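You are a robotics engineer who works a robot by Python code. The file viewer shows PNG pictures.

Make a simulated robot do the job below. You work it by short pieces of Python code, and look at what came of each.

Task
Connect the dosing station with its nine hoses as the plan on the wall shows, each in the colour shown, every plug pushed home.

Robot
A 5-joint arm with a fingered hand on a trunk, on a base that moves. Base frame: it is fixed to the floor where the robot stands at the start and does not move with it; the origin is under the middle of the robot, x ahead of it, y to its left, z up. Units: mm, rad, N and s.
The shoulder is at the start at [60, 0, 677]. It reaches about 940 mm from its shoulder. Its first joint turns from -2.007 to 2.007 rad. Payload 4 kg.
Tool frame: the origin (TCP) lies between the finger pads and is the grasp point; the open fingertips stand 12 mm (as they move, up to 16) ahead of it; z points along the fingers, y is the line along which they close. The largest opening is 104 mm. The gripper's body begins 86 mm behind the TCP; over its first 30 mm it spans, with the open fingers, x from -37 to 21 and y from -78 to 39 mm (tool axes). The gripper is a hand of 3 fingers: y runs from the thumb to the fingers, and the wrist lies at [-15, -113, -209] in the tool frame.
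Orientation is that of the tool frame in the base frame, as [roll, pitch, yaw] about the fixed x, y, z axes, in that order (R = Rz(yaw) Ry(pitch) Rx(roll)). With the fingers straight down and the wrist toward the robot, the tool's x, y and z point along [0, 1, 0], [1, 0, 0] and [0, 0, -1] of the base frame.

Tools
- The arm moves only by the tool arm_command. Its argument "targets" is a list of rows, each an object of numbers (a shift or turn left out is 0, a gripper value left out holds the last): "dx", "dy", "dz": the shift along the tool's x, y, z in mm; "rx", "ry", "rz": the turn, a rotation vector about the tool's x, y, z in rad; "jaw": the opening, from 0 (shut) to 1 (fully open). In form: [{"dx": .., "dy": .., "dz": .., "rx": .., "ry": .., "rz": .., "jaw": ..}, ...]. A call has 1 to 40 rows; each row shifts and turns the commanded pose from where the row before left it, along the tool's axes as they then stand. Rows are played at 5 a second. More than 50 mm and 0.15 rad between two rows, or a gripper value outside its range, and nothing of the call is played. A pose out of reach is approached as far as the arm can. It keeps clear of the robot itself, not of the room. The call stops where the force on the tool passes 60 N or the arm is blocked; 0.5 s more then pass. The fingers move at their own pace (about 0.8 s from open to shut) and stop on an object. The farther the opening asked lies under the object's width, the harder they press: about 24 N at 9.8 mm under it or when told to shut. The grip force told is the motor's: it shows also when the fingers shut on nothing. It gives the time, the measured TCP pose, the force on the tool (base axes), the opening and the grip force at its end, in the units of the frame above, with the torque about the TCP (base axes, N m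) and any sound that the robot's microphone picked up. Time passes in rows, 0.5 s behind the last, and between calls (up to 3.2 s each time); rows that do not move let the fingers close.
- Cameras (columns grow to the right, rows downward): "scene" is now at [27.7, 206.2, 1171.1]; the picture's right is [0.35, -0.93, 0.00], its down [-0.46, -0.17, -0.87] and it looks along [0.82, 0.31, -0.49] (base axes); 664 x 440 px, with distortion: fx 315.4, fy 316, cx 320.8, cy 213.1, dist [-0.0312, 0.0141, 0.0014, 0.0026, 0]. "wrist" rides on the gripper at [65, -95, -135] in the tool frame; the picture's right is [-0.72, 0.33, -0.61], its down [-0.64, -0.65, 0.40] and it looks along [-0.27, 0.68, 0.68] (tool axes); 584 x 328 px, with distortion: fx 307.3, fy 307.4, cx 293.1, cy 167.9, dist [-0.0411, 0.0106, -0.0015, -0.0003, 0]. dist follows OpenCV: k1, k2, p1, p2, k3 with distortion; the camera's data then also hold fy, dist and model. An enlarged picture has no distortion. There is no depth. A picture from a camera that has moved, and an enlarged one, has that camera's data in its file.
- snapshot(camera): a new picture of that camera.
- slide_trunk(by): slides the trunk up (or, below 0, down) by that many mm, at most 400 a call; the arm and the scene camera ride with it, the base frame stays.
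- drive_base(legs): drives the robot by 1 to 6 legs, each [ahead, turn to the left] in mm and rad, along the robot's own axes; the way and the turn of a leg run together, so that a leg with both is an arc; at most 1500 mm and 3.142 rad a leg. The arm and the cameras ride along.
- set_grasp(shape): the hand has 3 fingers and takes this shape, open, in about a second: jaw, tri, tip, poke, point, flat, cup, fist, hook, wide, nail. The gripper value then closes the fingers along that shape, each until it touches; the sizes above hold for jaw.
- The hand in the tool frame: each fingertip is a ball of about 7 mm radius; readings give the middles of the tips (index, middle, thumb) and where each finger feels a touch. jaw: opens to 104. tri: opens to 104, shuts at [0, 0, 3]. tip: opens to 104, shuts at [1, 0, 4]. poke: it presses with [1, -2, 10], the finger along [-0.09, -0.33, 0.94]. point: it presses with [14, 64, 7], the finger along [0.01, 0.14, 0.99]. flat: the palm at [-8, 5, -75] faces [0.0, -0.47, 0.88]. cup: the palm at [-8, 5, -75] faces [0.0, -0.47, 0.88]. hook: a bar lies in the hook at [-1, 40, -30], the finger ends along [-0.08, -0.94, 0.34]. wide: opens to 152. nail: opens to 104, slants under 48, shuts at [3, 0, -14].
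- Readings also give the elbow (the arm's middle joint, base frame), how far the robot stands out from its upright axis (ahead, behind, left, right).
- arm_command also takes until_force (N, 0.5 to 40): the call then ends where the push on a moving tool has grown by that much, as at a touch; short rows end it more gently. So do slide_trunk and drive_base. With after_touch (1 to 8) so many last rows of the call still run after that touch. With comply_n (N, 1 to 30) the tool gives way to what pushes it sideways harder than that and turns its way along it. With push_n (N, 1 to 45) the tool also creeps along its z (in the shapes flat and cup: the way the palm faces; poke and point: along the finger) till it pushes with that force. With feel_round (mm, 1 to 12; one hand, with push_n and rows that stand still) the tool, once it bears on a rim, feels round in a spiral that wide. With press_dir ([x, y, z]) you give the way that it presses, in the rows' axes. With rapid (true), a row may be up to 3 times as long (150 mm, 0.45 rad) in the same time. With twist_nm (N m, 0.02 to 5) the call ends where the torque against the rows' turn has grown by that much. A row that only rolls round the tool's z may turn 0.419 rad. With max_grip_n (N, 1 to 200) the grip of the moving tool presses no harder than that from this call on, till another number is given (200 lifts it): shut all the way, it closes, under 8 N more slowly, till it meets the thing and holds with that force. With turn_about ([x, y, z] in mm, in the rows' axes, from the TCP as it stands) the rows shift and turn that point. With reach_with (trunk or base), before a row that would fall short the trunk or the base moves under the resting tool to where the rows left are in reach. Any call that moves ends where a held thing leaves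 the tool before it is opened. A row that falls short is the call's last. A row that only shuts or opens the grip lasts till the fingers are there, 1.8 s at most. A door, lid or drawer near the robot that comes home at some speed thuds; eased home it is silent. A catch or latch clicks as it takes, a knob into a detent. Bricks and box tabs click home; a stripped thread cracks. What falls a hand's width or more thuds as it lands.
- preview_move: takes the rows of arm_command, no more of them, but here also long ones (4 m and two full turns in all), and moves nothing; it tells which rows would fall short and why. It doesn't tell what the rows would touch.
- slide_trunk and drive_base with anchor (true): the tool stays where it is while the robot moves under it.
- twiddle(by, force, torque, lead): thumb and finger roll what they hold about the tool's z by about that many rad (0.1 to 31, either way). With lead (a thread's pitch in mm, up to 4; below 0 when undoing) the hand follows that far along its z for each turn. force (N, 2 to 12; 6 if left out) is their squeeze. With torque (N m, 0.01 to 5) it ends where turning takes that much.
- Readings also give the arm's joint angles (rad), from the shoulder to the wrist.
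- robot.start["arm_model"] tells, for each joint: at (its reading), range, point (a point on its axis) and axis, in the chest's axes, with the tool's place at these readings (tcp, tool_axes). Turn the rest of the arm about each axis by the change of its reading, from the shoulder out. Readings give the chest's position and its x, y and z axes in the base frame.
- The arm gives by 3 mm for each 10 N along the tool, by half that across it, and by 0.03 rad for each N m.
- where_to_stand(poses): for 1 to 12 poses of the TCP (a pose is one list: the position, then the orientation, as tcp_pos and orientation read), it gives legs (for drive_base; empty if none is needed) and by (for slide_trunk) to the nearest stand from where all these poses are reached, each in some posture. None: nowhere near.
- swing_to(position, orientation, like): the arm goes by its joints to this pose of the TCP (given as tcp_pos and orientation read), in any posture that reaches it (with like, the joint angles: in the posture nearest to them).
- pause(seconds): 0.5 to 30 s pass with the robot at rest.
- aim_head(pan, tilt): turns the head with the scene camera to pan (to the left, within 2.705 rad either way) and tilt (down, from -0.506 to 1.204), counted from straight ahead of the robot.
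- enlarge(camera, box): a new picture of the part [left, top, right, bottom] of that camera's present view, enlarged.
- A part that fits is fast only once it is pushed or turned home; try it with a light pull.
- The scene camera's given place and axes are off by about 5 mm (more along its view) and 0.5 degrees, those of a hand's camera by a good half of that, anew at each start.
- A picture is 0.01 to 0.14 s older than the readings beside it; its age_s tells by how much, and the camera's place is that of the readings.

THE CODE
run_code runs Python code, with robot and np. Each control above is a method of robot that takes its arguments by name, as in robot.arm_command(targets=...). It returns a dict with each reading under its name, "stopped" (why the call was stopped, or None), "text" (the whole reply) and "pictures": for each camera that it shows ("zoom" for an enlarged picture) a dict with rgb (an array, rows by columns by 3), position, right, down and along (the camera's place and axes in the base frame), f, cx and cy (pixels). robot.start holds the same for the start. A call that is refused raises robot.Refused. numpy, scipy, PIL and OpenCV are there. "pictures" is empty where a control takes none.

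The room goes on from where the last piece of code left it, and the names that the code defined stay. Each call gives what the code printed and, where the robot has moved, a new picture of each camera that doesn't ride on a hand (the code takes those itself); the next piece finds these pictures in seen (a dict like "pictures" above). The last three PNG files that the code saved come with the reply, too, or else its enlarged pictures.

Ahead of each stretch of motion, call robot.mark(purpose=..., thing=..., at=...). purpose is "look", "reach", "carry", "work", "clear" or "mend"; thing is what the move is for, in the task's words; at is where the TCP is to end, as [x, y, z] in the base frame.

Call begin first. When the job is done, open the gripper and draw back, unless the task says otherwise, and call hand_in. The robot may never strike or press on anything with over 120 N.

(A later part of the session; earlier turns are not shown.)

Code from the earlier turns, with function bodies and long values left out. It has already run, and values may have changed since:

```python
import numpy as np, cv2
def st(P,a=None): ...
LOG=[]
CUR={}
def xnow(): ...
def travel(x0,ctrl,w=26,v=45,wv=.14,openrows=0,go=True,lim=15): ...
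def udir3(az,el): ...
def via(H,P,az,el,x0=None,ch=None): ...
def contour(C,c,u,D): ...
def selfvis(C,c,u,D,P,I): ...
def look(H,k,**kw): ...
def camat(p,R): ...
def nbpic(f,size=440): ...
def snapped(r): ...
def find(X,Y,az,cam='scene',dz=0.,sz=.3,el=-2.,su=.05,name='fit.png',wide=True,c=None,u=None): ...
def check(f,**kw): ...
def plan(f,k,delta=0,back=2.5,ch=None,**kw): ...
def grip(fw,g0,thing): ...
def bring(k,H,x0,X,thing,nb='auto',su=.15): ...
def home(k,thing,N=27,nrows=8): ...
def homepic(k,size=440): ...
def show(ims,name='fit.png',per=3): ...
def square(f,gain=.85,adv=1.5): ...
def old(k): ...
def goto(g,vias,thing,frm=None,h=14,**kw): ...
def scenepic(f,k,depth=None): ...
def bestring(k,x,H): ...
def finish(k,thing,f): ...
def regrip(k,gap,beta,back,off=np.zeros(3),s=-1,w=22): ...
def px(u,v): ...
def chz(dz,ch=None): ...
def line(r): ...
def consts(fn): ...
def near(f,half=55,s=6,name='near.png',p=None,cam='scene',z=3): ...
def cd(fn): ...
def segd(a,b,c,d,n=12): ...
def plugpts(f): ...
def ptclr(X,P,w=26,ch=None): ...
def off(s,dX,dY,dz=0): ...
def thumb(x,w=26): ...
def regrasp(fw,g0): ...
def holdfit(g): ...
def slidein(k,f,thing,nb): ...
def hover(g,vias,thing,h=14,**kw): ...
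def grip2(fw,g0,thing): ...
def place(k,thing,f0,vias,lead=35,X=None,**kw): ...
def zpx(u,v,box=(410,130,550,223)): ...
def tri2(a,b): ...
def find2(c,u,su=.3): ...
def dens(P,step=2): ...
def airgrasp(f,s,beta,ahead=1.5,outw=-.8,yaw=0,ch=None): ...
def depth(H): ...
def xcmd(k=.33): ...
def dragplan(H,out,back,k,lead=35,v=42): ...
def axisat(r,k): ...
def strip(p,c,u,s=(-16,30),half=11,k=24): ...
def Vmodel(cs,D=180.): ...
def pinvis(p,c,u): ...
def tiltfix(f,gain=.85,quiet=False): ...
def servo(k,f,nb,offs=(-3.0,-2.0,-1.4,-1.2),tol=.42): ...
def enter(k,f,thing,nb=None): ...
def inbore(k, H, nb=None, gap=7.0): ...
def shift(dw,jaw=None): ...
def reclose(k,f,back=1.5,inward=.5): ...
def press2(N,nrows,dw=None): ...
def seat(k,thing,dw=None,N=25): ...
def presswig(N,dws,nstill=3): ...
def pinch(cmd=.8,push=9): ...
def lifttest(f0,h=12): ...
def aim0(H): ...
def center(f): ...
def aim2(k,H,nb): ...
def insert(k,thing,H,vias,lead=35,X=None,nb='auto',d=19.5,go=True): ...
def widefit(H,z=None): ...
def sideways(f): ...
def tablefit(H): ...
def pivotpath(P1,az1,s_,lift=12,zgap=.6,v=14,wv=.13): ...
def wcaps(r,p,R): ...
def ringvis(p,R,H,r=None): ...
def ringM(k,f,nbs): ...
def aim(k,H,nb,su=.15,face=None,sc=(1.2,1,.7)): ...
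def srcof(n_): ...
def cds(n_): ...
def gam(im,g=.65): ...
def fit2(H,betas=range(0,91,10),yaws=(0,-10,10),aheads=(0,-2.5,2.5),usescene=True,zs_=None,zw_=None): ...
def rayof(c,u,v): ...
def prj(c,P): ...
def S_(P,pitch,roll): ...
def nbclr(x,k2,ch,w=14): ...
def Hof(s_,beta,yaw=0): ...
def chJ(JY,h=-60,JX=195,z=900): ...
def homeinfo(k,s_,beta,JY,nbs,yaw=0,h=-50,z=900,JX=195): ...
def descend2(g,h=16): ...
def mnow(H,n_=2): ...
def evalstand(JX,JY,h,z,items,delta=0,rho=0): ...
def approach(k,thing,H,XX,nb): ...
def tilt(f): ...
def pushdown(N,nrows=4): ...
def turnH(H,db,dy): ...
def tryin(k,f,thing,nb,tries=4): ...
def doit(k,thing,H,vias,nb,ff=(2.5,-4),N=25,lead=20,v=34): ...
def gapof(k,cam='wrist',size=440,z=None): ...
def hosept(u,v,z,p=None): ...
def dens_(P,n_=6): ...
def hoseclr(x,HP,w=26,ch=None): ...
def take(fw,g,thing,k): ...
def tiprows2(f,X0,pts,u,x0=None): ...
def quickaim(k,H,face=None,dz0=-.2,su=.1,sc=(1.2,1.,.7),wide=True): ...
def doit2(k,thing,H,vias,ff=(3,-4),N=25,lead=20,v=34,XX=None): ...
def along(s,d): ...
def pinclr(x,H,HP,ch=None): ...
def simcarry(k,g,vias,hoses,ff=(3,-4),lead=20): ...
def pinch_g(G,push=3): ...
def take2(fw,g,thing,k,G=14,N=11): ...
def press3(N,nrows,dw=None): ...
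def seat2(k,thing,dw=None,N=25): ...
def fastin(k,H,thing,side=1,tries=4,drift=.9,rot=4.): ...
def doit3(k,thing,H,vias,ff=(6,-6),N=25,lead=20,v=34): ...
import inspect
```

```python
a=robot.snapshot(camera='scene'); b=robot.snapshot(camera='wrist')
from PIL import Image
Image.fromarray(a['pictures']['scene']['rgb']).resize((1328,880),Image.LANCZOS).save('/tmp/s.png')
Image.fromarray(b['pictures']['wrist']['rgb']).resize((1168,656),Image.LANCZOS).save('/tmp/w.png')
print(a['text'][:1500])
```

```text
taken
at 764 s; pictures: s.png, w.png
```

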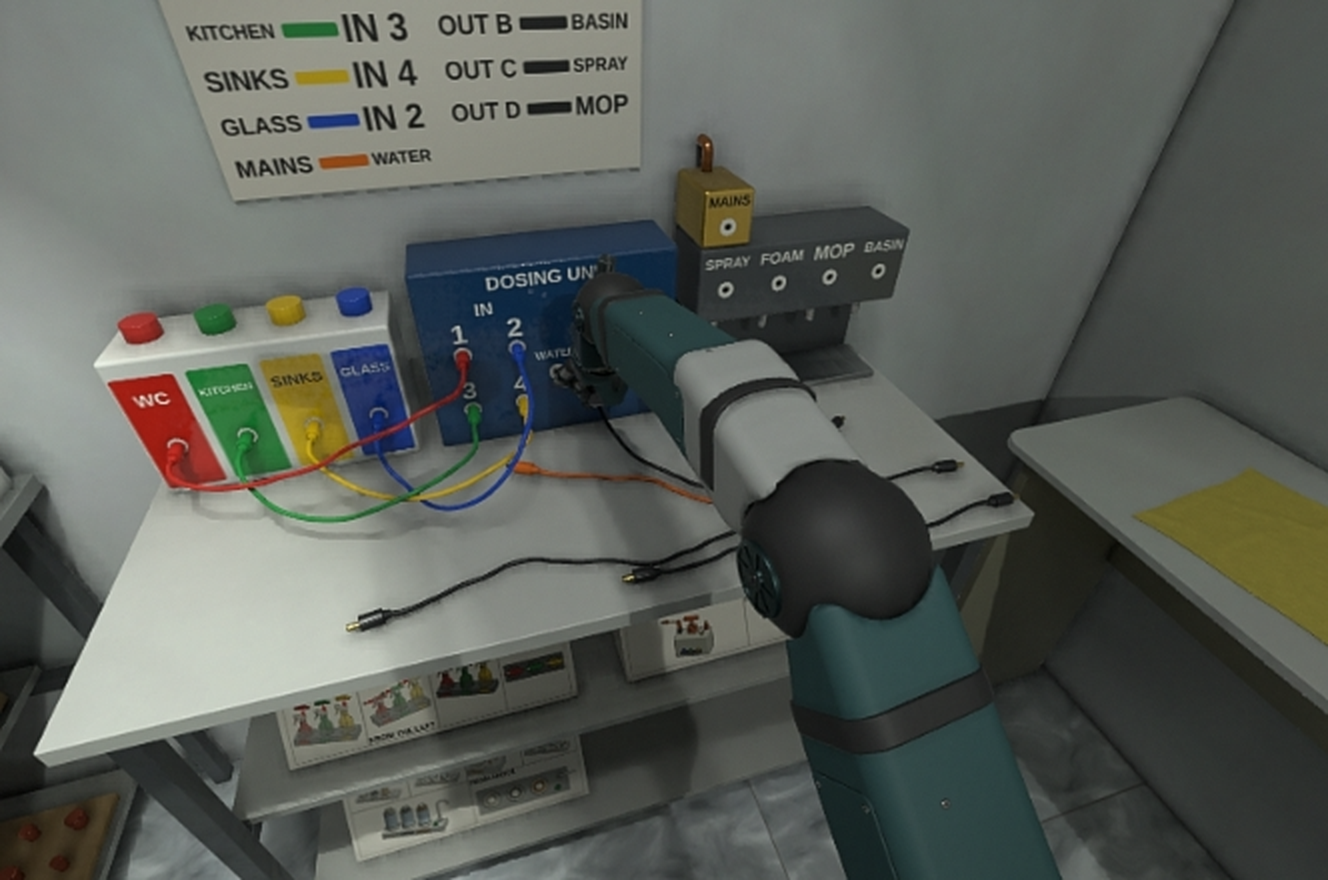

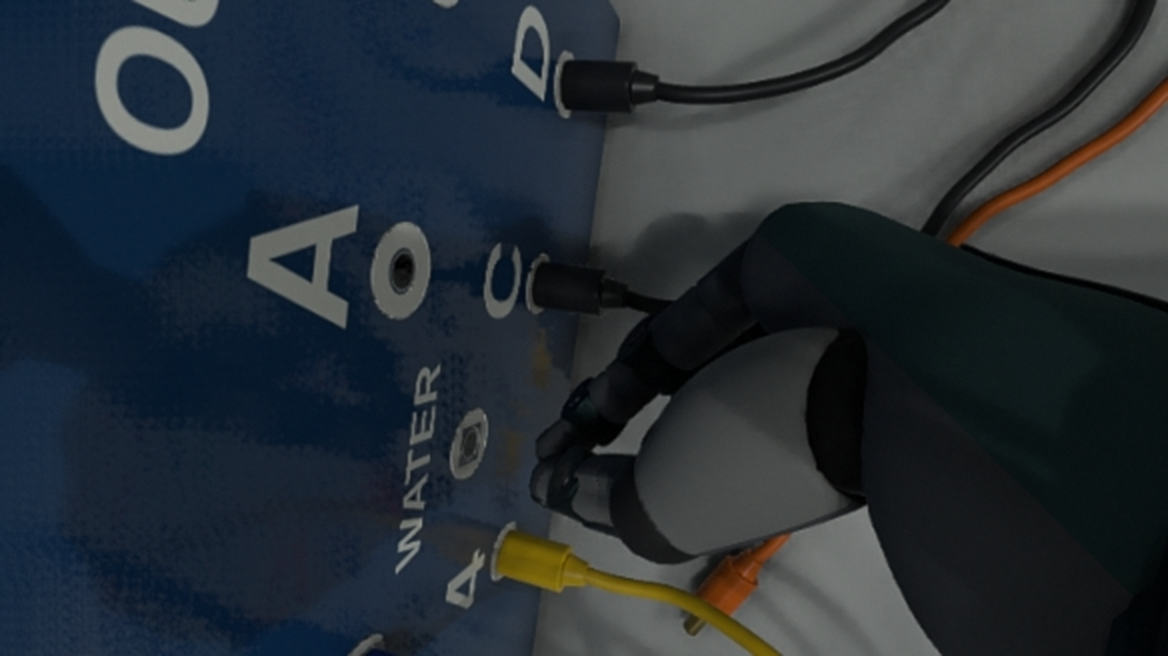

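```python
for n in ['take','take2','carry_plan','tiprows2','press3','tug','simcarry','grasp']:
    r=cds(n) ; print(r if r else srcof(n)); print()
```

```text
take: regrasp fw, g C2 =>g; mark 'reach' thing FK g 'x' [] C1 0 [] C3 descend g, fw 'pose' [] C2 pinch 0.8 3 C2 pushdown 13 3 C2 tablefit dict g 'ct' [] g 'ut' [] ('ct', 'ut') C2 C1 =>f0; mark 'carry' thing SOCK k [] 30 axes C0 0 [] * - C3 lifttest f0 C1 unpack_seque =>H1, m; f0, H1 m build_tuple3 return_value 



take2: regrasp fw, g C2 =>g; mark 'reach' thing FK g 'x' [] C1 0 [] C3 descend g, fw 'pose' [] C2 pinch_g G C1 pushdown N 3 C2 tablefit dict g 'ct' [] g 'ut' [] ('ct', 'ut') C2 C1 =>f0; mark 'carry' thing SOCK k [] 30 axes C0 0 [] * - C3 lifttest f0 C1 unpack_seque =>H1, m; f0, H1 m build_tuple3 return_value 



carry_plan: xnow C0 =>x0; sock_pose k, ct ut, d off ('off',) C5 unpack_seque =>xs, e; e 0.05 bool(<) pop_jump_if_ inlim xs C1 pop_jump_if_  xs, e build_tuple2 C0 raise_vararg sock_pose k, ct ut, d lead + xs, off ('off',) C6 unpack_seque =>xl, e; s_of x0 C1 =>s0; s_of xl C1 =>sl; s_of xs C1 =>ss; s0 build_list1 =>ctrl; vias get_iter for_iter unpack_seque =>P; =>a; ctrl .append np .r_ W P C1 s0 3 None binary_slice sl, s0 - 3 None binary_slice a * + build_tuple2 [] C1 jump_backwar end_for timed curve ctrl sl, ss build_list2 + 90 C2 x0, v wv ('v', 'wv') C4 =>X; sock_pose k, ct ut 0 xs C5 unpack_seque =>xh; =>e; print 'rows' len X C1 'lim' all <code object <genexpr> at 0x7f5c9144d130, file "<string>", line 14> make_functio X get_iter C0 C1 'path' clr X 14 20 C3 'pin gap' plugclr X ct, ut C3 'home' clr xh 14 20 C3 'roll' rollof xh C1 .round C0 'q' xh C14 x0 X build_tuple2 return_value 



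tiprows2: axes C0 unpack_seque =>n, l; =>z; chest C0 =>ch; x0 pop_jump_if_ xfrom f 'pose' [] C0 jump_forward x0 =>x0; x0 =>x; build_list0 =>X; pts get_iter for_iter unpack_seque =>o, dy; =>dz; ik_plug f 'ct' [] f 'ut' [] X0, o n * + dy, l * + dz, z * + 25.2 u * - u, x ch C6 unpack_seque =>x, e; e 0.1 bool(<) pop_jump_if_ inlim x C1 pop_jump_if_  x, e build_tuple2 C0 raise_vararg X .append x C1 jump_backwar end_for mkrows X, x0 C2 return_value 



press3: pose C0 unpack_seque =>p, R; R .T axes C0 0 [] @ get_iter v swap build_list0 swap get_iter for_iter =>v; float v C1 list_append jump_backwar end_for =>d; =>v; dw pop_jump_if_ shift dw C1 jump_forward build_list0 range nrows C1 get_iter _ swap build_list0 swap get_iter for_iter =>_; dict C0 list_append jump_backwar end_for swap =>_; + =>rows; run rows False N, d 200 ('check', 'push_n', 'press_dir', 'max_grip_n') C5 =>r; tips C0 r return_value swap swap =>v; reraise swap swap =>_; reraise 



tug: pose C0 unpack_seque =>p, R; R .T unary_negati axes C0 0 [] @ get_iter v swap build_list0 swap get_iter for_iter =>v; float v C1 list_append jump_backwar end_for =>dn; =>v; run range nrows C1 get_iter i swap build_list0 swap get_iter for_iter =>i; dict C0 list_append jump_backwar end_for swap =>i; False N, dn ('check', 'push_n', 'press_dir') C4 =>r; tips C0 print '    pull' round float np .array r 'force' [] C1 axes C0 0 [] @ C1 1 C2 C2 r return_value swap swap =>v; reraise swap swap =>i; reraise 



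simcarry: make_cell make_cell turnH dict g 'ct' [] g 'ut' [] ('ct', 'ut') C2 build_list1 ff list_extend C6 C0 =>Hf; ik_s up s_of g 'x' [] C1 10 C2 g 'x' [] C2 =>x0; sock_pose k Hf 'ct' [] Hf 'ut' [] 17.5 C4 unpack_seque =>xs, e; sock_pose k Hf 'ct' [] Hf 'ut' [] 17.5 lead + xs C5 unpack_seque =>xl, e; s_of x0 C1 =>s0; s_of xl C1 =>sl; timed curve s0 build_list1 vias get_iter P a swap build_list0 swap get_iter for_iter unpack_seque =>P, a; np .r_ W P C1 s0 3 None binary_slice sl, s0 - 3 None binary_slice a * + build_tuple2 [] list_append jump_backwar end_for swap =>a; =>P; + sl s_of xs C1 build_list2 + 90 C2 x0 34 0.14 ('v', 'wv') C4 =>X; print 'rows' len X C1 'ok' all <code object <genexpr> at 0x7f5c9144f630, file "code281", line 8> make_functio X get_iter C0 C1 clr X 2 None binary_slice 14 15 C3 C5 hoses get_iter for_iter =>HP; print '   hand' min HP build_tuple1 <code object <genexpr> at 0x7f5c91270e00, file "code281", line 9> make_functio set_function X get_iter C0 C1 'plug' min HP Hf build_tuple2 <code object <genexpr> at 0x7f5c91270cf0, file "code281", line 9> make_functio set_function X get_iter C0 C1 C4 jump_backwar end_for X return_value swap swap =>a; =>P; reraise 



grasp: make_cell make_cell make_cell make_cell make_cell make_cell make_cell make_cell make_cell ch copy pop_jump_if_ chest C0 =>ch; Rot .from_euler 'z' delta True ('degrees',) C3 .apply unit u 0 [] u 1 [] 0 build_list3 C1 C1 =>uh; c ch 0 [] ch 1 [] build_list0 (60, 0, 0) list_extend @ + - =>rad; s copy pop_jump_if_ np .sign np .cross rad uh C2 2 [] C1 =>s; np .radians rho C1 =>rho; s np .cross uh build_list0 (0, 0, 1.0) list_extend C2 * =>yh; yh np .cos rho C1 * np .array 0 0 np .sin rho C1 build_list3 C1 + =>y; np .array 0 opening 2 / 7 + 0 build_list3 C1 =>yt; zt pop_jump_if_ ZT C0 jump_forward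 zt =>zt; back c ch gap uh y yh yt zt build_tuple9 <code object res at 0x7f5c929d3670, file "<string>", line 8> make_functio set_function =>res; solve res seed c ch 0 C3 C2 unpack_seque =>x, e; FK x ch C2 unpack_seque =>p, R; R .T Rot .from_euler 'z' delta True ('degrees',) C3 .apply u C1 @ =>ut; R .T c p - @ =>ct; np .cross ut build_list0 (0, 1, 0) list_extend C2 =>d; d np .sign d 2 [] C1 unary_negati *= =>d; dict x, s ut ct round np .degrees np .arcsin ut 2 [] C1 C1 1 C2 FI FT build_tuple2 get_iter t swap build_list0 swap get_iter for_iter =>t; round float t ct - d @ C1 1 C2 list_append jump_backwar end_for swap =>t; bool inlim x C1 copy pop_jump_if_ e 0.05 < C1 ('x', 's', 'ut', 'ct', 'beta', 'h', 'ok') C7 return_value swap swap =>t; reraise
at 764 s; pictures: none, as the robot has not moved
```

```python
print({k:(v if k not in('pictures','text') else '') for k,v in CUR.items()})
print(cds('handcaps') or srcof('handcaps'))
print(cds('wcaps') or srcof('wcaps'))
print(cds('envboxes') or srcof('envboxes'))
print(cds('clearance') or srcof('clearance'))
```

```text
{'stopped': 'stopped in row 15: the held thing left the tool; the commanded pose is now the measured one', 'text': '', 't': 764.0, 'tcp_pos': [711.8, 380.6, 922.0], 'orientation': [-2.102, -0.452, 0.088], 'force': [0.0, -0.6, -0.1], 'wrist_torque': [-0.01, 0.02, 0.01], 'width': 0.2, 'gripper_force': 3.5, 'shape': 'tip', 'fingertips': [[1.3, 6.0, 4.1], [-9.2, -3.6, -47.1], [0.3, -8.7, 2.8]], 'joint angles': [-0.634, 0.745, 0.0, 0.998, 0.0, 0.806, 2.238], 'elbow': [385.0, -17.5, 1124.4], "joints allow a turn about the tool's z of": [0.0, 0.0], 'trunk travel left (down, up)': [-412.0, 578.0], 'robot x, y, heading': [156.5, -224.8, 0.215], 'stands out': [685.0, 286.0, 491.0, 326.0], 'chest position': [155.1, -222.4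, 898.5], 'chest axes': [[0.9775, 0.211, -0.0001], [-0.211, 0.9775, -0.0002], [0.0, 0.0002, 1.0]], 'head pan, tilt': [0.255, 0.653], 'heard': 'thud', 'stopped in row 15': 'the held thing left the tool; the commanded pose is now the measured one'}
handcaps: w 2 / 6.5 + =>yt; 25 yt - =>k; np .array =>A; A 0.5 yt 3.5 build_list3 C1 =>t; A 2 30 0.7 k * - -12 build_list3 C1 =>d; A 4 44 0.55 k * - -30 build_list3 C1 =>pp; A build_list0 (10, 30, -68.0) list_extend C1 =>m; 'tip' t, t 7.0 build_tuple4 'dist' t, d + 2 / d 7.8 build_tuple4 'mid' d, pp 8.5 build_tuple4 'prox' pp, m 9.5 build_tuple4 build_list4 =>C; C 'm1' A build_list0 (-6, 30, -68.0) list_extend C1 A build_list0 (-8, 24, -30.0) list_extend C1 9.5 build_tuple4 'm2' A build_list0 (-8, 24, -30.0) list_extend C1 A build_list0 (-8.5, 1, -27.0) list_extend C1 8.5 build_tuple4 build_list2 += =>C; A 0 yt unary_negati 3.3 build_list3 C1 =>t; A -1 -39 0.75 k * + -18.6 build_list3 C1 =>ip; A -1 -41 0.45 k * + -48 build_list3 C1 =>m; A build_list0 (0, -35, -90.0) list_extend C1 =>b; C 'ttip' t, t 9.3 build_tuple4 'tdist' t, ip + 2 / ip 9.5 build_tuple4 'tprox' ip, m 11.0 build_tuple4 'thenar' m, b m - 0.15 * + b 18.0 build_tuple4 build_list4 += =>C; C 'palm' A build_list0 (-2, 14, -84.0) list_extend C1 A build_list0 (-8, -30, -115.0) list_extend C1 26.0 build_tuple4 'wrist' A build_list0 (-15, -65, -145.0) list_extend C1 A build_list0 (-15, -113, -209.0) list_extend C1 48.0 build_tuple4 'cam' A build_list0 (67, -99, -140.0) list_extend C1 A build_list0 (67, -99, -140.0) list_extend C1 17.0 build_tuple4 'brk' A build_list0 (60, -99, -140.0) list_extend C1 A build_list0 (15, -85, -150.0) list_extend C1 8.0 build_tuple4 build_list4 += =>C; C return_value 


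wcaps: axes C0 0 [] =>n; list _wcaps0 r, p R C3 C1 DONE get_iter k swap build_list0 swap get_iter for_iter =>k; np .linalg .norm SOCK k [] 12 n * - p - C1 25 bool(>) pop_jump_if_ jump_backwar SOCK k [] 8 n * - SOCK k [] 22 n * - 9.0 build_tuple3 list_append jump_backwar end_for swap =>k; + return_value swap swap =>k; reraise 


envboxes: st SOCK 'WATER' [] C1 0 [] =>X; ZT C0 =>z; build_list0 (480, -745, 700) list_extend 1000 325 z build_list3 build_tuple2 X -9 z build_list3 build_list0 (930, 311, 1045) list_extend build_tuple2 X -375 z build_list3 build_list0 (930, -42, 1080) list_extend build_tuple2 X -728 963 build_list3 build_list0 (930, -408, 1062) list_extend build_tuple2 X -728 z build_list3 930 -408 z 12 + build_list3 build_tuple2 X -476 1060 build_list3 build_list0 (930, -409, 1146) list_extend build_tuple2 build_list0 (900, -1300, 0) list_extend build_list0 (1000, 1000, 3000) list_extend build_tuple2 ('table', 'bottles', 'unit', 'disp', 'tray', 'mains', 'wall') build_const_7 return_value 


clearance: ch copy pop_jump_if_ chest C0 =>ch; FK x, ch C2 unpack_seque =>p, R; fkf x C1 unpack_seque =>_, e; =>wr; ch 0 [] ch 1 [] e @ + =>e; ch 0 [] ch 1 [] wr @ + =>wr; handcaps w C1 get_iter n a b r swap build_list0 swap get_iter for_iter unpack_seque =>n, a; =>b, r; n, p R, a @ + p, R b @ + r build_tuple4 list_append jump_backwar end_for swap =>r; =>b; =>a; =>n; 'fore' e, wr 52.0 build_tuple4 build_list1 + list extra C1 + =>caps; np .linspace 0 1 9 C3 None None build_slice2 None build_tuple2 [] =>t; st np .vstack caps get_iter n a b r swap build_list0 swap get_iter for_iter unpack_seque =>n, a; =>b, r; a, b a - t * + list_append jump_backwar end_for swap =>r; =>b; =>a; =>n; C1 C1 =>P; np .repeat caps get_iter c swap build_list0 swap get_iter for_iter =>c; c 3 [] list_append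 jump_backwar end_for swap =>c; 9 C2 =>rr; np .repeat caps get_iter c swap build_list0 swap get_iter for_iter =>c; c 0 [] list_append jump_backwar end_for swap =>c; 9 C2 =>nm; build_map0 =>out; envboxes C0 .items C0 get_iter for_iter unpack_seque =>k; unpack_seque =>lo; =>hi; np .maximum np .array lo C1 P - P np .array hi C1 - C2 =>q; np .linalg .norm np .maximum q 0 C2 1 ('axis',) C2 np .minimum q .max 1 C1 0 C2 + rr - =>d; np .where np .isin nm skip C2 1000.0 d C3 =>d; d .min C0 nm d .argmin C0 [] build_tuple2 out k =>; jump_backwar end_for DONE get_iter for_iter =>k; st SOCK k [] C1 =>S; S 0 [] P None None build_slice2 0 build_tuple2 [] - =>ax; np .hypot P None None build_slice2 1 build_tuple2 [] S 1 [] - P None None build_slice2 2 build_tuple2 [] S 2 [] - C2 =>r; np .minimum np .hypot np .maximum ax 24 - 0 C2 np .maximum r 8.4 - 0 C2 C2 np .hypot np .maximum ax 34 - 0 C2 np .maximum r 5 - 0 C2 C2 C2 rr - =>d; d .min C0 nm d .argmin C0 [] build_tuple2 out 'plug ' k + =>; jump_backwar end_for out return_value swap swap =>r; =>b; =>a; =>n; reraise swap swap =>r; =>b; =>a; =>n; reraise swap swap =>c; reraise swap swap =>c; reraise
at 764 s; pictures: none, as the robot has not moved
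```

```python
am=robot.start['arm_model']
print(am)
print(cds('inlim') or srcof('inlim'))
print(cds('fkf') or srcof('fkf'))
print(cds('s_of') or srcof('s_of'))
print(cds('rollof') or srcof('rollof'))
print(cds('run') or srcof('run'))
print(cds('pinch') or srcof('pinch'));print(cds('pushdown') or srcof('pushdown'));print(cds('lifttest') or srcof('lifttest'));print(cds('pinch_g') or srcof('pinch_g'))
print(xnow())
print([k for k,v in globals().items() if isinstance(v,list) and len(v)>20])
```

```text
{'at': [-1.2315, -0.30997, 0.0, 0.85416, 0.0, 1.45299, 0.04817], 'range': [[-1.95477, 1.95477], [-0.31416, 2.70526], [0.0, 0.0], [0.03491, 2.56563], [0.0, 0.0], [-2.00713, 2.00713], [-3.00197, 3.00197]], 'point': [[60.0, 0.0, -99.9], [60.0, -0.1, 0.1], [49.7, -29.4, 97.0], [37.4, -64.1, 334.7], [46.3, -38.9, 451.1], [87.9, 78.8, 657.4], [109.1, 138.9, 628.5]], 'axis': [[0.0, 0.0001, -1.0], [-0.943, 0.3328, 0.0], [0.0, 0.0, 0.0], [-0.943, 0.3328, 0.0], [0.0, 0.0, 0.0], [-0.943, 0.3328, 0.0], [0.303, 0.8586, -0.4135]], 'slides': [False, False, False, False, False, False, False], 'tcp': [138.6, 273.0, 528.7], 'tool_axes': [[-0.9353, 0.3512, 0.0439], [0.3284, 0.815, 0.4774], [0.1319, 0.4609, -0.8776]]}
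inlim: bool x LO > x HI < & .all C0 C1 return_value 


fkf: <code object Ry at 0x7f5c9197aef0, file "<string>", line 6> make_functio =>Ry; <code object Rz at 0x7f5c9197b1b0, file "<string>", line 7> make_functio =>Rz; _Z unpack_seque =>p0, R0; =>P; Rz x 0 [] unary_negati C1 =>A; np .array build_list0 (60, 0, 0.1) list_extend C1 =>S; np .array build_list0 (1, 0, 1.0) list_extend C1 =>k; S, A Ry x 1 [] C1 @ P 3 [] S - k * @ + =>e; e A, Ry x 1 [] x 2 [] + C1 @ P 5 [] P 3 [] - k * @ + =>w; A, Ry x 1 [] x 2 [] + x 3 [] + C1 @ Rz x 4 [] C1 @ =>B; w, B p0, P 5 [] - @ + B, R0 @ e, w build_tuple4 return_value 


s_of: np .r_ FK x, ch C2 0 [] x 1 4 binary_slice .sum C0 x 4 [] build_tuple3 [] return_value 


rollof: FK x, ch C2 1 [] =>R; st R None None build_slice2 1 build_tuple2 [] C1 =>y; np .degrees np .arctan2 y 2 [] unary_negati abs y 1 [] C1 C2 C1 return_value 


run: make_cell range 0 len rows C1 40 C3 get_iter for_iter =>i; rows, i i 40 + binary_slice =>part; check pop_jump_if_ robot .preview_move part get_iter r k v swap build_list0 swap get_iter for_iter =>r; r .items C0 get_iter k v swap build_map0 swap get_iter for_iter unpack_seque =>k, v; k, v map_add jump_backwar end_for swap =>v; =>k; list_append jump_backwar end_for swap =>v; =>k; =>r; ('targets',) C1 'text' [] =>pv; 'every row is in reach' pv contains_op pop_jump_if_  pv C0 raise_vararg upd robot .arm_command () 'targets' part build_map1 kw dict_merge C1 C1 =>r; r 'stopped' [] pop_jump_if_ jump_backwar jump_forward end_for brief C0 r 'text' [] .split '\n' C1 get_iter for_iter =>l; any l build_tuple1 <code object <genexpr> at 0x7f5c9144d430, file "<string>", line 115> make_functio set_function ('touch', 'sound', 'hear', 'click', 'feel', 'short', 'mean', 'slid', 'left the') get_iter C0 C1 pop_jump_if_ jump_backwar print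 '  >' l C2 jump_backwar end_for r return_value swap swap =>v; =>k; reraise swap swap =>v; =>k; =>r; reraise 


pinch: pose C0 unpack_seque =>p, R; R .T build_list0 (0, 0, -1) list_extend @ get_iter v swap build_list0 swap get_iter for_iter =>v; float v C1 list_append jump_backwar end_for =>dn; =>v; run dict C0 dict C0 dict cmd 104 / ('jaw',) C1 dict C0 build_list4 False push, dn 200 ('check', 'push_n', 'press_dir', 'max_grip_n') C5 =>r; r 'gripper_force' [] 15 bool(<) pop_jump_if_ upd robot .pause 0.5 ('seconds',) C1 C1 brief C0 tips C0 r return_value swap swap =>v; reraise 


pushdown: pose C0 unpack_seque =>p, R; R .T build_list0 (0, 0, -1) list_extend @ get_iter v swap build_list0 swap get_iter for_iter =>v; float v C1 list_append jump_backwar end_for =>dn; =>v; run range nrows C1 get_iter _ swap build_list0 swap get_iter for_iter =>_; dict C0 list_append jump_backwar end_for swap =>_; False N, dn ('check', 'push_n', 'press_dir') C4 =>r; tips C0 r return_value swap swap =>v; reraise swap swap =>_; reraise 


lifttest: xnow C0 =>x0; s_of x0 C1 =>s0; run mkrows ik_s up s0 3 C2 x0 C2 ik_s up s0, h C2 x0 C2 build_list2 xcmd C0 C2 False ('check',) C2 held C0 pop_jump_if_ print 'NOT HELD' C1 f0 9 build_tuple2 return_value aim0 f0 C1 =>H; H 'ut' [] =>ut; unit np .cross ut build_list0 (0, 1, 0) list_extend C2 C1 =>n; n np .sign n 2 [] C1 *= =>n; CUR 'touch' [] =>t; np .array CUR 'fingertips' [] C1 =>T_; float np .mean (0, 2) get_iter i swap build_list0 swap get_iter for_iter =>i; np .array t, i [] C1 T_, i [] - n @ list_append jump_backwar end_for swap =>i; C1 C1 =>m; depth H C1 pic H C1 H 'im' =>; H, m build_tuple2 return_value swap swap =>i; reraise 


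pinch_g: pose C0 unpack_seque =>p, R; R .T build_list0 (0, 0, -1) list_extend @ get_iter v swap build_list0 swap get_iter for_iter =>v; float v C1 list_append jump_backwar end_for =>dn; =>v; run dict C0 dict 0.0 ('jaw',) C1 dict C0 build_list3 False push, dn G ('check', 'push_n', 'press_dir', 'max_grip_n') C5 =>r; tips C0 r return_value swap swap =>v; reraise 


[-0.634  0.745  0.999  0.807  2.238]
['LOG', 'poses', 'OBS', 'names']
at 764 s; pictures: none, as the robot has not moved
```

```python
print(len(LOG),type(LOG[-1]))
for e in LOG[-40:]:
    if isinstance(e,dict):
        print(e.get('t'),np.round(st(np.array(e['tcp_pos'])),0) if 'tcp_pos' in e else '',e.get('force'),e.get('width'),e.get('gripper_force'),e.get('fingertips'),e.get('touch'),str(e.get('stopped'))[:40])
    else: print(str(e)[:200])
```

```text
284 <class 'dict'>
685.4 [ 786. -333.  882.] [-1.8, -1.7, 0.2] 11.3 15.2 [[0.9, 12.0, 4.0], [-8.1, -1.8, -58.5], [0.4, -12.4, 3.1]] [[-0.4, 7.8, 5.3], None, [-0.5, -7.6, 4.3]] stopped in row 7: the force on the tool 
686.5 [ 785. -333.  883.] [-0.4, -0.1, 1.3] 0.0 7.0 [[0.3, 7.1, 4.9], [-9.5, -4.4, -47.8], [0.0, -7.0, 3.3]] None stopped in row 3: the held thing left th
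690.8 [ 738. -258.  846.] [2.1, 0.4, 1.0] 25.8 0.0 [[0.8, 18.6, 4.0], [-9.7, -4.1, -47.0], [-0.1, -20.5, 2.9]] None None
692.5 [ 735. -254.  831.] [2.0, 0.0, 1.4] 27.5 0.0 [[0.8, 18.6, 4.0], [-9.7, -4.1, -47.0], [-0.5, -22.1, 3.6]] [None, None, [-6.5, -22.7, 11.0]] None
694.0 [ 735. -254.  831.] [-0.1, 0.3, 1.4] 12.9 18.1 [[2.3, 12.1, 3.6], [-8.5, -2.6, -48.8], [1.2, -14.3, 2.6]] [[1.4, 8.2, 3.8], None, [0.4, -9.7, 4.0]] None
695.1 [ 735. -255.  831.] [0.0, -0.7, 13.3] 9.0 24.5 [[0.7, 11.4, 4.4], [-9.9, -2.6, -58.1], [2.5, -14.6, 3.1]] [[0.0, 7.7, 6.2], None, [1.4, -10.3, 4.1]] None
696.0 [ 734. -254.  841.] [-0.5, -0.1, -0.9] 9.0 10.8 [[0.7, 11.5, 3.9], [-9.1, -1.9, -59.6], [-0.2, -14.1, 3.0]] [[1.2, 8.3, 3.6], None, [-0.6, -8.7, 4.0]] None
699.6 [ 784. -330.  882.] [-0.6, -0.6, -0.3] 9.7 11.2 [[0.7, 11.5, 3.9], [-9.1, -1.9, -59.6], [-2.6, -13.1, 3.7]] [[1.3, 8.0, 4.1], None, [-1.2, -9.0, 3.3]] None
702.8 [ 791. -333.  882.] [1.3, 1.4, 0.8] 7.3 21.5 [[0.9, 11.5, 3.9], [-8.2, -1.6, -58.7], [-0.9, -14.1, 2.5]] [[0.4, 6.6, 3.7], None, [-0.7, -8.7, 2.4]] stopped in row 8: the force on the tool 
704.8 [ 801. -333.  882.] [-11.8, -14.3, 3.8] 7.3 23.9 [[0.9, 11.5, 3.9], [-8.2, -1.6, -58.7], [-3.3, -13.0, 2.3]] [[0.1, 8.2, 3.8], None, [-2.6, -9.0, 2.7]] None
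706.1 [ 800. -332.  879.] [6.5, 3.0, 0.9] 7.4 23.5 [[0.9, 11.5, 3.9], [-8.2, -1.6, -58.7], [-1.8, -14.1, 2.8]] [[1.8, 6.5, 4.1], None, [-1.4, -9.9, 3.7]] None
708.3 [ 800. -332.  880.] [-0.1, 0.4, -0.6] 26.1 0.1 [[-0.5, 20.6, 4.9], [-9.3, -3.0, -49.8], [-0.5, -21.1, 3.1]] None None
712.5 [ 650. -204.  846.] [-0.1, -0.6, 0.2] 25.7 0.0 [[-0.5, 20.6, 4.9], [-8.9, -4.6, -47.2], [0.1, -20.1, 2.9]] None None
714.2 [ 651. -203.  832.] [0.6, 0.0, 0.9] 25.8 0.1 [[-0.5, 20.6, 4.9], [-8.9, -4.6, -47.2], [0.1, -20.1, 2.9]] [[-4.9, 21.7, 11.8], None, None] None
715.5 [ 651. -204.  832.] [0.0, -0.5, 2.3] 12.6 17.4 [[1.2, 10.9, 4.7], [-8.7, -5.0, -48.1], [-0.4, -15.5, 2.9]] [[0.7, 6.9, 4.5], None, [-0.9, -10.9, 4.6]] None
716.5 [ 650. -202.  832.] [1.4, -2.1, 13.0] 10.7 24.2 [[1.2, 10.9, 4.7], [-8.6, -2.7, -57.3], [0.2, -14.1, 0.9]] [[0.8, 7.7, 4.1], None, [-2.1, -10.4, 4.8]] None
717.3 [ 651. -203.  841.] [0.1, 0.7, -0.6] 10.1 11.1 [[1.2, 10.9, 4.7], [-8.3, -1.9, -59.0], [0.5, -15.3, 3.4]] [[0.2, 7.3, 4.7], None, [-0.3, -8.3, 3.9]] None
721.5 [ 778. -211.  920.] [-0.1, 0.3, 0.1] 0.0 0.1 [[1.3, 4.7, 4.0], [-7.8, -4.6, -47.2], [-0.5, -7.3, 2.6]] None stopped in row 17: the held thing left t
724.2 [ 777. -261.  882.] [-0.7, -0.2, -0.8] 22.9 0.0 [[-0.3, 18.4, 3.5], [-7.8, -4.6, -47.2], [-0.2, -19.9, 3.2]] None None
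725.4 [ 779. -261.  880.] [-1.2, -1.3, -0.7] 4.2 12.2 [[0.8, 7.9, 3.4], [-8.3, -3.9, -48.9], [-0.2, -9.6, 2.7]] [[2.6, 3.3, 5.2], None, [0.0, -5.2, 4.3]] None
726.8 [ 782. -263.  882.] [-12.9, -16.0, -0.5] 0.3 24.2 [[0.6, 8.2, 5.3], [-7.6, -2.2, -57.5], [-2.1, -9.0, 3.9]] [[2.3, 5.5, 5.5], None, [-0.8, -5.5, 4.0]] None
728.5 [ 785. -262.  880.] [-0.7, 1.0, 0.5] 25.8 0.0 [[-0.1, 18.9, 3.9], [-8.9, -2.7, -48.2], [0.1, -20.3, 3.0]] None None
730.4 [ 764. -297.  987.] [-0.5, 0.3, 0.0] 25.1 0.0 [[-0.1, 18.9, 3.9], [-8.0, -3.6, -47.2], [0.1, -20.3, 3.0]] None None
733.0 [ 764. -297.  987.] [-1.3, 0.3, 0.1] 25.1 0.0 [[-0.1, 18.9, 3.9], [-8.0, -3.6, -47.2], [0.1, -20.3, 3.0]] None None
734.7 [ 614. -208.  987.] [0.0, 0.5, -0.6] 25.1 0.0 [[-0.1, 18.9, 3.9], [-8.0, -3.6, -47.2], [0.1, -20.3, 3.0]] None None
737.3 [ 616. -209.  988.] [-0.2, -0.1, 0.2] 25.1 0.1 [[-0.1, 18.9, 3.9], [-8.0, -3.6, -47.2], [0.1, -20.3, 3.0]] None None
740.1 [ 763. -161.  845.] [0.9, 0.4, 0.2] 26.5 0.0 [[-0.6, 20.1, 4.3], [-8.0, -3.6, -47.2], [0.1, -21.2, 2.5]] None None
741.5 [ 766. -160.  832.] [0.4, 0.5, -1.0] 26.5 0.0 [[-0.6, 20.1, 4.3], [-8.0, -3.6, -47.2], [0.1, -21.2, 2.5]] None None
743.0 [ 766. -160.  831.] [-0.1, -0.1, 2.4] 13.9 23.3 [[-0.1, 12.5, 3.1], [-7.6, -3.5, -49.9], [0.7, -13.5, 3.3]] [[0.0, 7.8, 5.1], None, [-0.6, -8.9, 3.2]] None
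743.9 [ 766. -160.  831.] [-1.2, 0.5, 11.2] 11.5 24.3 [[1.1, 12.0, 4.0], [-8.0, -2.5, -57.3], [1.5, -13.2, 3.5]] [[-1.3, 9.7, 5.5], None, [-0.3, -9.2, 2.8]] None
744.9 [ 767. -160.  838.] [-0.5, 0.1, -0.2] 12.8 10.4 [[1.1, 12.0, 4.0], [-8.3, -1.8, -59.1], [-0.3, -13.7, 2.8]] [[0.3, 7.7, 3.9], None, [-1.2, -9.3, 2.5]] None
747.1 [ 768. -161.  830.] [0.8, 0.3, 17.7] 12.7 24.0 [[0.4, 11.7, 3.2], [-8.3, -1.8, -59.1], [0.9, -13.4, 1.4]] [[-1.6, 10.6, 6.5], None, [1.2, -9.3, 2.4]] None
748.0 [ 766. -160.  838.] [-0.6, -0.1, 0.2] 12.3 10.3 [[1.2, 12.5, 3.7], [-8.3, -1.8, -59.1], [-0.3, -12.8, 2.2]] [[-0.2, 9.0, 3.9], None, [-0.7, -7.4, 3.4]] None
751.7 [ 776. -211.  920.] [0.5, 0.0, -0.6] 0.0 6.3 [[0.9, 7.5, 5.1], [-9.1, -5.1, -47.3], [-0.8, -8.3, 2.5]] None stopped in row 16: the held thing left t
755.1 [ 741. -151.  844.] [-1.0, -0.5, -0.1] 27.8 0.0 [[-0.6, 19.8, 4.0], [-8.7, -4.0, -47.1], [-0.4, -21.1, 2.8]] None None
756.8 [ 743. -148.  831.] [-0.6, -1.7, 1.9] 27.4 3.4 [[-0.6, 19.8, 4.0], [-8.7, -4.0, -47.1], [-0.4, -20.8, 2.7]] [None, None, [-5.2, -22.6, 10.2]] None
757.9 [ 743. -148.  831.] [-2.1, -0.6, 2.6] 13.9 13.7 [[1.5, 11.5, 3.5], [-9.0, -3.3, -47.4], [1.5, -16.8, 3.2]] [[0.7, 7.1, 3.8], None, [-1.1, -11.6, 5.9]] None
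759.1 [ 742. -146.  831.] [0.9, -0.2, 11.2] 14.1 14.2 [[0.7, 12.2, 2.5], [-9.2, -1.2, -58.0], [2.0, -13.8, 2.8]] [[-1.1, 9.0, 5.9], None, [0.1, -10.9, 5.8]] None
760.0 [ 745. -147.  839.] [0.3, -1.0, -0.4] 11.6 6.3 [[1.8, 12.0, 3.6], [-9.6, -1.7, -58.3], [-0.3, -15.1, 4.0]] [[-0.4, 6.9, 5.1], None, [-0.4, -9.2, 3.0]] None
764.0 [ 779. -211.  922.] [0.0, -0.6, -0.1] 0.2 3.5 [[1.3, 6.0, 4.1], [-9.2, -3.6, -47.1], [0.3, -8.7, 2.8]] None stopped in row 15: the held thing left t
at 764 s; pictures: none, as the robot has not moved
```

```python
for i,e in enumerate(LOG):
    if 'left the' in str(e.get('stopped')):
        p=LOG[i-1]
        print(i,e['t'],'dt %.1f'%(e['t']-p['t']),np.round(st(np.array(p['tcp_pos'])),0),'->',np.round(st(np.array(e['tcp_pos'])),0),e['stopped'][:18],'G',p.get('gripper_force'),e.get('heard'))
print()
for i,e in enumerate(LOG[:245]):
    t=e.get('touch')
    if t and t[0] is not None and t[2] is not None and e.get('gripper_force',0)>4:
        T_=np.array(e['fingertips']);P=st(np.array(e['tcp_pos']))
        if P[2]>835:
            print(i,e['t'],P.round(0),'j7 %.2f'%e['joint angles'][6],'G',e['gripper_force'],'w',e['width'],'i',T_[0],'t',T_[2],'di',(np.array(t[0])-T_[0]).round(1),'dt',(np.array(t[2])-T_[2]).round(1))
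```

```text
.] j7 -2.36 G 20.5 w 7.3 i [ 1.6 11.9  5. ] t [  0.3 -13.2   3. ] di [-0.9 -4.2 -1.1] dt [-0.1  4.9  0.5]
100 286.1 [ 798. -157.  966.] j7 -2.36 G 23.3 w 8.1 i [ 0.8 10.7  4.2] t [  2.2 -13.3   2.6] di [ 0.2 -2.3 -1.3] dt [-0.5  4.9  0.6]
101 287.2 [ 802. -156.  966.] j7 -2.36 G 24.3 w 8.1 i [ 0.8 10.7  4.2] t [  2.3 -13.7   3.1] di [-0.6 -2.2  1.8] dt [-1.3  4.1  0.3]
102 288.6 [ 801. -156.  966.] j7 -2.37 G 23.8 w 7.3 i [ 0.8 10.7  4.2] t [  0.2 -13.7   2.9] di [-0.8 -3.2 -0.4] dt [-0.2  4.2 -0.7]
109 311.7 [779. -87. 966.] j7 -2.50 G 10.4 w 9.2 i [ 0.6 11.9  4.3] t [  0.2 -12.9   3.2] di [ 0.4 -3.3  0.7] dt [0.9 4.9 1.3]
116 332.2 [665. 242. 842.] j7 0.76 G 10.8 w 12.1 i [ 0.9 11.1  4.5] t [  1.3 -14.8   3.2] di [-1.1 -4.6 -0.6] dt [-0.1  4.8 -0.3]
117 338.5 [778. 269. 897.] j7 2.26 G 11.0 w 12.5 i [ 1.1 12.3  4. ] t [  1.5 -15.4   3.7] di [ 0.1 -6.1 -0.4] dt [ 0.3  5.7 -1.5]
118 339.7 [784. 268. 896.] j7 2.21 G 10.8 w 12.5 i [ 1.1 12.3  4. ] t [  1.5 -15.4   3.7] di [-0.4 -5.2  0.1] dt [ 1.   6.1 -0.9]
119 341.6 [787. 268. 895.] j7 2.22 G 18.5 w 11.6 i [ 5.2 11.7  4.2] t [ -0.4 -12.6   2. ] di [-0.8 -4.1  0.1] dt [1.2 4.7 1.2]
120 342.7 [783. 268. 895.] j7 2.22 G 10.9 w 12.1 i [ 1.4 11.7  3.6] t [  3.3 -14.2   2.8] di [-0.9 -5.   1.1] dt [0.4 5.3 0.8]
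121 343.4 [781. 268. 895.] j7 2.13 G 10.5 w 12.2 i [ 1.4 11.7  3.6] t [  3.3 -14.2   2.8] di [-0.7 -4.4  0.2] dt [-0.1  5.4  0.9]
122 344.5 [785. 268. 896.] j7 2.12 G 10.3 w 12.0 i [ 1.4 11.7  3.6] t [  2.4 -15.    3.3] di [-0.6 -4.3  0.3] dt [-0.1  6.3 -0.5]
123 345.3 [786. 266. 895.] j7 2.12 G 11.1 w 12.0 i [ 1.4 11.7  3.6] t [  2.4 -15.    3.3] di [-0.1 -4.5  0.1] dt [-0.2  6.2  0.1]
124 347.4 [790. 268. 893.] j7 2.12 G 15.9 w 10.5 i [ 1.4 11.7  3.6] t [  1.3 -14.3   3.1] di [ 0.5 -3.3  0.7] dt [-0.1  4.9 -0.4]
125 349.3 [800. 266. 896.] j7 2.11 G 24.0 w 9.2 i [ 0.3 11.4  3.7] t [ -4.6 -12.3   2.3] di [ 0.5 -3.1 -0.3] dt [-0.8  3.9 -0.4]
126 350.3 [803. 266. 897.] j7 2.11 G 23.5 w 9.1 i [ 0.3 11.4  3.7] t [ -6.5 -13.2   2.2] di [-0.5 -2.9  0.1] dt [-0.2  5.2  0.1]
128 355.0 [792. 268. 893.] j7 2.38 G 23.9 w 11.3 i [ 0.8 12.2  3.5] t [ -0.7 -12.9   2.9] di [ 0.9 -4.9 -1.4] dt [ 0.7  4.3 -0.4]
129 355.5 [792. 269. 894.] j7 2.38 G 24.4 w 11.3 i [ 1.3 11.7  4.1] t [  0.2 -12.7   2.5] di [ 0.2 -2.5 -0.9] dt [ 0.7  5.1 -0.3]
130 357.5 [800. 269. 896.] j7 2.38 G 24.7 w 11.5 i [ 0.4 13.3  3.8] t [ -6.  -11.2   1.6] di [-0.6 -3.4 -1.5] dt [ 1.2  5.  -0.7]
131 358.6 [802. 269. 897.] j7 2.38 G 24.0 w 11.5 i [ 0.4 13.3  3.8] t [-8.3 -9.8  0.7] di [-0.5 -4.7 -0.6] dt [1.5 3.9 0.1]
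132 359.8 [803. 270. 896.] j7 2.38 G 24.1 w 11.5 i [-0.2 13.7  4.6] t [-8.1 -9.   0.6] di [ 0.3 -2.8 -0.1] dt [ 1.3  3.9 -1. ]
134 364.9 [774. 268. 895.] j7 2.43 G 5.2 w 2.7 i [4.3 7.4 4. ] t [  0.8 -10.9   3.2] di [-0.5 -3.8  3.4] dt [0.  5.7 1.5]
135 365.7 [774. 268. 897.] j7 2.43 G 7.6 w 1.0 i [1.4 7.  3.9] t [  0.4 -10.8   3.4] di [ 0.8 -4.1  2.4] dt [-0.1  6.6  1.9]
136 367.6 [781. 267. 898.] j7 2.43 G 13.0 w 0.1 i [1.  7.8 5.2] t [-1.4 -9.1  3.3] di [ 0.5 -1.1  2. ] dt [0.  5.6 0.8]
137 368.9 [782. 266. 897.] j7 2.43 G 6.4 w 0.1 i [1.  7.8 5.2] t [-1.4 -9.1  3.3] di [ 1.2 -0.7  2.3] dt [-0.5  4.7  0.9]
138 370.2 [777. 267. 897.] j7 2.43 G 4.5 w 0.1 i [1.  4.7 4.3] t [ 1.3 -9.8  4.2] di [-0.2 -2.8  2.2] dt [-1.3  4.9  2.6]
155 408.0 [586.  10. 843.] j7 -0.85 G 10.8 w 9.0 i [ 0.6 12.3  4.3] t [ -1.5 -13.4   3. ] di [-0.2 -3.7  0.5] dt [ 1.   6.2 -0.1]
156 411.6 [786. -89. 966.] j7 -2.15 G 10.2 w 9.8 i [ 0.6 12.3  4.3] t [ -4.2 -12.    2.4] di [-0.8 -3.6 -0.4] dt [ 1.2  5.6 -0.2]
172 454.6 [631.  -1. 844.] j7 -0.41 G 10.6 w 4.4 i [ 0.2 13.7  5.2] t [ -0.5 -13.2   3.3] di [ 0.8 -4.2  0.2] dt [-1.   4.6  0.5]
173 457.9 [780. -87. 968.] j7 -1.45 G 24.2 w 3.0 i [ 0.7 13.3  6.2] t [  0.3 -10.6   3.3] di [ 1.2 -3.3 -2. ] dt [-0.3  3.7  0. ]
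174 472.9 [639. -60. 917.] j7 -1.37 G 11.3 w 3.1 i [ 0.7 13.3  6.2] t [ -0.4 -14.2   3.3] di [-0.2 -4.9 -0.9] dt [-0.2  6.1  0.6]
175 502.7 [772. -88. 967.] j7 -2.29 G 11.2 w 2.5 i [ 0.  12.5  6.1] t [  0.3 -12.4   3.1] di [-0.5 -4.1 -1.4] dt [-0.3  3.9  1.1]
176 516.2 [570. -41. 895.] j7 -1.74 G 24.1 w 1.9 i [ 0.5 12.4  6.1] t [  0.2 -12.1   2.9] di [ 0.4 -3.2 -1.4] dt [0.4 4.2 1.5]
177 521.6 [774. -81. 968.] j7 -2.30 G 11.0 w 1.3 i [ 2.1 13.1  5.4] t [ -0.8 -12.9   4.1] di [-0.7 -3.6 -0.7] dt [ 0.5  4.4 -0.9]
178 533.0 [776. -87. 967.] j7 -2.40 G 10.9 w 1.1 i [ 3.2 11.8  6.4] t [ -2.1 -12.7   3. ] di [-1.4 -3.3 -1.9] dt [0.5 4.1 1.1]
179 535.8 [777. -86. 967.] j7 -2.40 G 11.4 w 1.1 i [ 3.2 11.8  6.4] t [ -2.1 -12.7   3. ] di [-1.4 -2.5 -0.9] dt [0.5 4.3 0.5]
180 538.5 [777. -87. 968.] j7 -2.40 G 11.1 w 1.1 i [ 3.2 11.8  6.4] t [ -2.1 -12.7   3. ] di [-1.  -4.4 -1. ] dt [0.6 5.2 1.6]
181 543.1 [784. -86. 968.] j7 -2.40 G 18.2 w 1.6 i [ 1.  13.1  6.4] t [ -0.9 -12.3   3.9] di [ 0.7 -3.3 -1.6] dt [0.5 4.4 0.7]
182 547.5 [796. -85. 969.] j7 -2.41 G 23.8 w 1.6 i [ 0.6 13.1  6. ] t [  1.8 -10.6   3.3] di [ 0.2 -3.4 -0.4] dt [0.8 5.1 0.6]
183 548.9 [793. -86. 968.] j7 -2.41 G 23.6 w 0.6 i [ 0.6 13.1  6. ] t [  1.8 -10.6   3.3] di [-0.2 -4.1 -0.7] dt [0.7 3.3 2.2]
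194 574.8 [ 697. -432. 1037.] j7 -0.63 G 11.6 w 10.0 i [ 1.2 12.1  3.8] t [  0.1 -12.6   3. ] di [-0.7 -4.8  0. ] dt [ 0.   4.8 -0.3]
195 579.3 [ 550. -657.  840.] j7 -0.69 G 10.5 w 9.7 i [-0.6 13.1  4.8] t [  0.1 -12.6   3. ] di [ 0.6 -4.1 -1.3] dt [1.5 4.9 0.3]
204 600.7 [ 750. -236.  842.] j7 0.73 G 10.7 w 10.7 i [ 1.3 10.7  4.3] t [ -0.2 -14.8   2.6] di [-1.3 -3.9 -0.2] dt [0.  4.6 1.5]
205 601.7 [ 750. -235.  842.] j7 0.73 G 11.0 w 10.9 i [ 1.3 10.7  4.3] t [  0.  -16.2   3.5] di [ 0.1 -3.3 -0.2] dt [0.3 7.  0.8]
206 602.2 [ 750. -235.  842.] j7 0.73 G 10.4 w 10.9 i [ 1.3 10.7  4.3] t [  0.  -16.2   3.5] di [ 0.  -3.8 -0.3] dt [0.9 6.  0.7]
207 602.7 [ 750. -235.  842.] j7 0.73 G 10.8 w 11.8 i [ 1.3 10.7  4.3] t [  2.2 -15.    3.1] di [-0.5 -3.8  0. ] dt [0.2 5.1 0.9]
208 607.0 [ 781. -261.  880.] j7 2.51 G 11.0 w 13.0 i [ 1.3 10.7  4.3] t [  1.9 -15.6   1.5] di [-1.4 -3.4 -0.6] dt [-0.9  6.4  2.7]
209 608.7 [ 784. -264.  880.] j7 2.69 G 10.7 w 13.0 i [ 1.3 10.7  4.3] t [  2.1 -14.4   1.8] di [-0.5 -3.6  0.1] dt [-0.6  5.9  3.2]
217 627.9 [ 715. -195.  842.] j7 0.75 G 10.9 w 9.0 i [ 0.  13.   5.5] t [  0.4 -13.1   2.6] di [-0.2 -4.  -0.6] dt [0.1 5.2 1.8]
218 631.8 [ 783. -261.  882.] j7 2.11 G 10.5 w 10.3 i [ 1.6 13.3  5.1] t [  0.4 -13.1   2.6] di [-0.1 -4.5 -0.6] dt [-0.1  6.2  0.9]
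228 651.2 [ 710. -188.  841.] j7 0.72 G 10.0 w 11.6 i [ 2.1 12.   3.8] t [  0.  -14.2   3.2] di [-0.9 -4.4  0.4] dt [1.5 5.3 0. ]
229 652.4 [ 710. -188.  841.] j7 0.72 G 10.6 w 10.8 i [ 0.9 11.9  3.7] t [  0.  -14.2   3.2] di [ 0.2 -3.9  0.9] dt [-0.1  4.7  0.4]
230 653.1 [ 710. -188.  841.] j7 0.72 G 10.5 w 10.8 i [ 0.9 11.9  3.7] t [  0.  -14.2   3.2] di [-0.5 -3.1  0.4] dt [ 0.   4.9 -0.9]
231 656.5 [ 780. -263.  883.] j7 2.14 G 10.8 w 10.7 i [ 0.9 11.9  3.7] t [  0.  -14.2   3.2] di [-1.1 -4.   0.7] dt [ 0.2  5.1 -0.1]
232 660.3 [ 788. -262.  883.] j7 2.14 G 14.1 w 10.9 i [-0.3 12.3  3.8] t [  1.3 -13.1   3.2] di [ 0.7 -4.4 -0.1] dt [-0.9  5.1 -0.6]
233 662.5 [ 792. -263.  883.] j7 2.20 G 19.1 w 10.8 i [ 1.2 11.3  4.5] t [  1.3 -13.1   3.2] di [-0.8 -3.1  0. ] dt [ 0.2  4.1 -0.2]
234 664.1 [ 804. -264.  884.] j7 2.19 G 23.8 w 9.8 i [ 1.2 11.3  4.5] t [ -4.1 -11.9   2. ] di [-1.2 -2.2  1.6] dt [-0.1  3.4  1.5]
235 665.1 [ 804. -264.  884.] j7 2.19 G 24.0 w 10.2 i [ 1.  11.1  4.5] t [ -3.2 -12.7   2.2] di [-0.1  0.   4. ] dt [-0.6  4.6  1.5]
236 666.5 [ 802. -264.  883.] j7 2.19 G 24.3 w 10.2 i [ 1.  11.1  4.5] t [ -2.9 -12.9   1.9] di [-0.7 -3.1 -1.1] dt [0.3 4.7 1.1]
242 677.8 [ 683. -226.  843.] j7 0.69 G 10.8 w 10.1 i [ 0.8 12.9  4.2] t [  0.4 -12.4   3.1] di [-0.9 -4.1  1.2] dt [0.  4.2 1.3]
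243 681.7 [ 783. -330.  879.] j7 2.04 G 11.1 w 10.7 i [ 0.8 12.7  4.4] t [  0.4 -12.4   3.1] di [ 0.  -4.6  0.1] dt [0.  5.  1.4]
244 685.4 [ 786. -333.  882.] j7 2.04 G 15.2 w 11.3 i [ 0.9 12.   4. ] t [  0.4 -12.4   3.1] di [-1.3 -4.2  1.3] dt [-0.9  4.8  1.2]
at 764 s; pictures: none, as the robot has not moved
```

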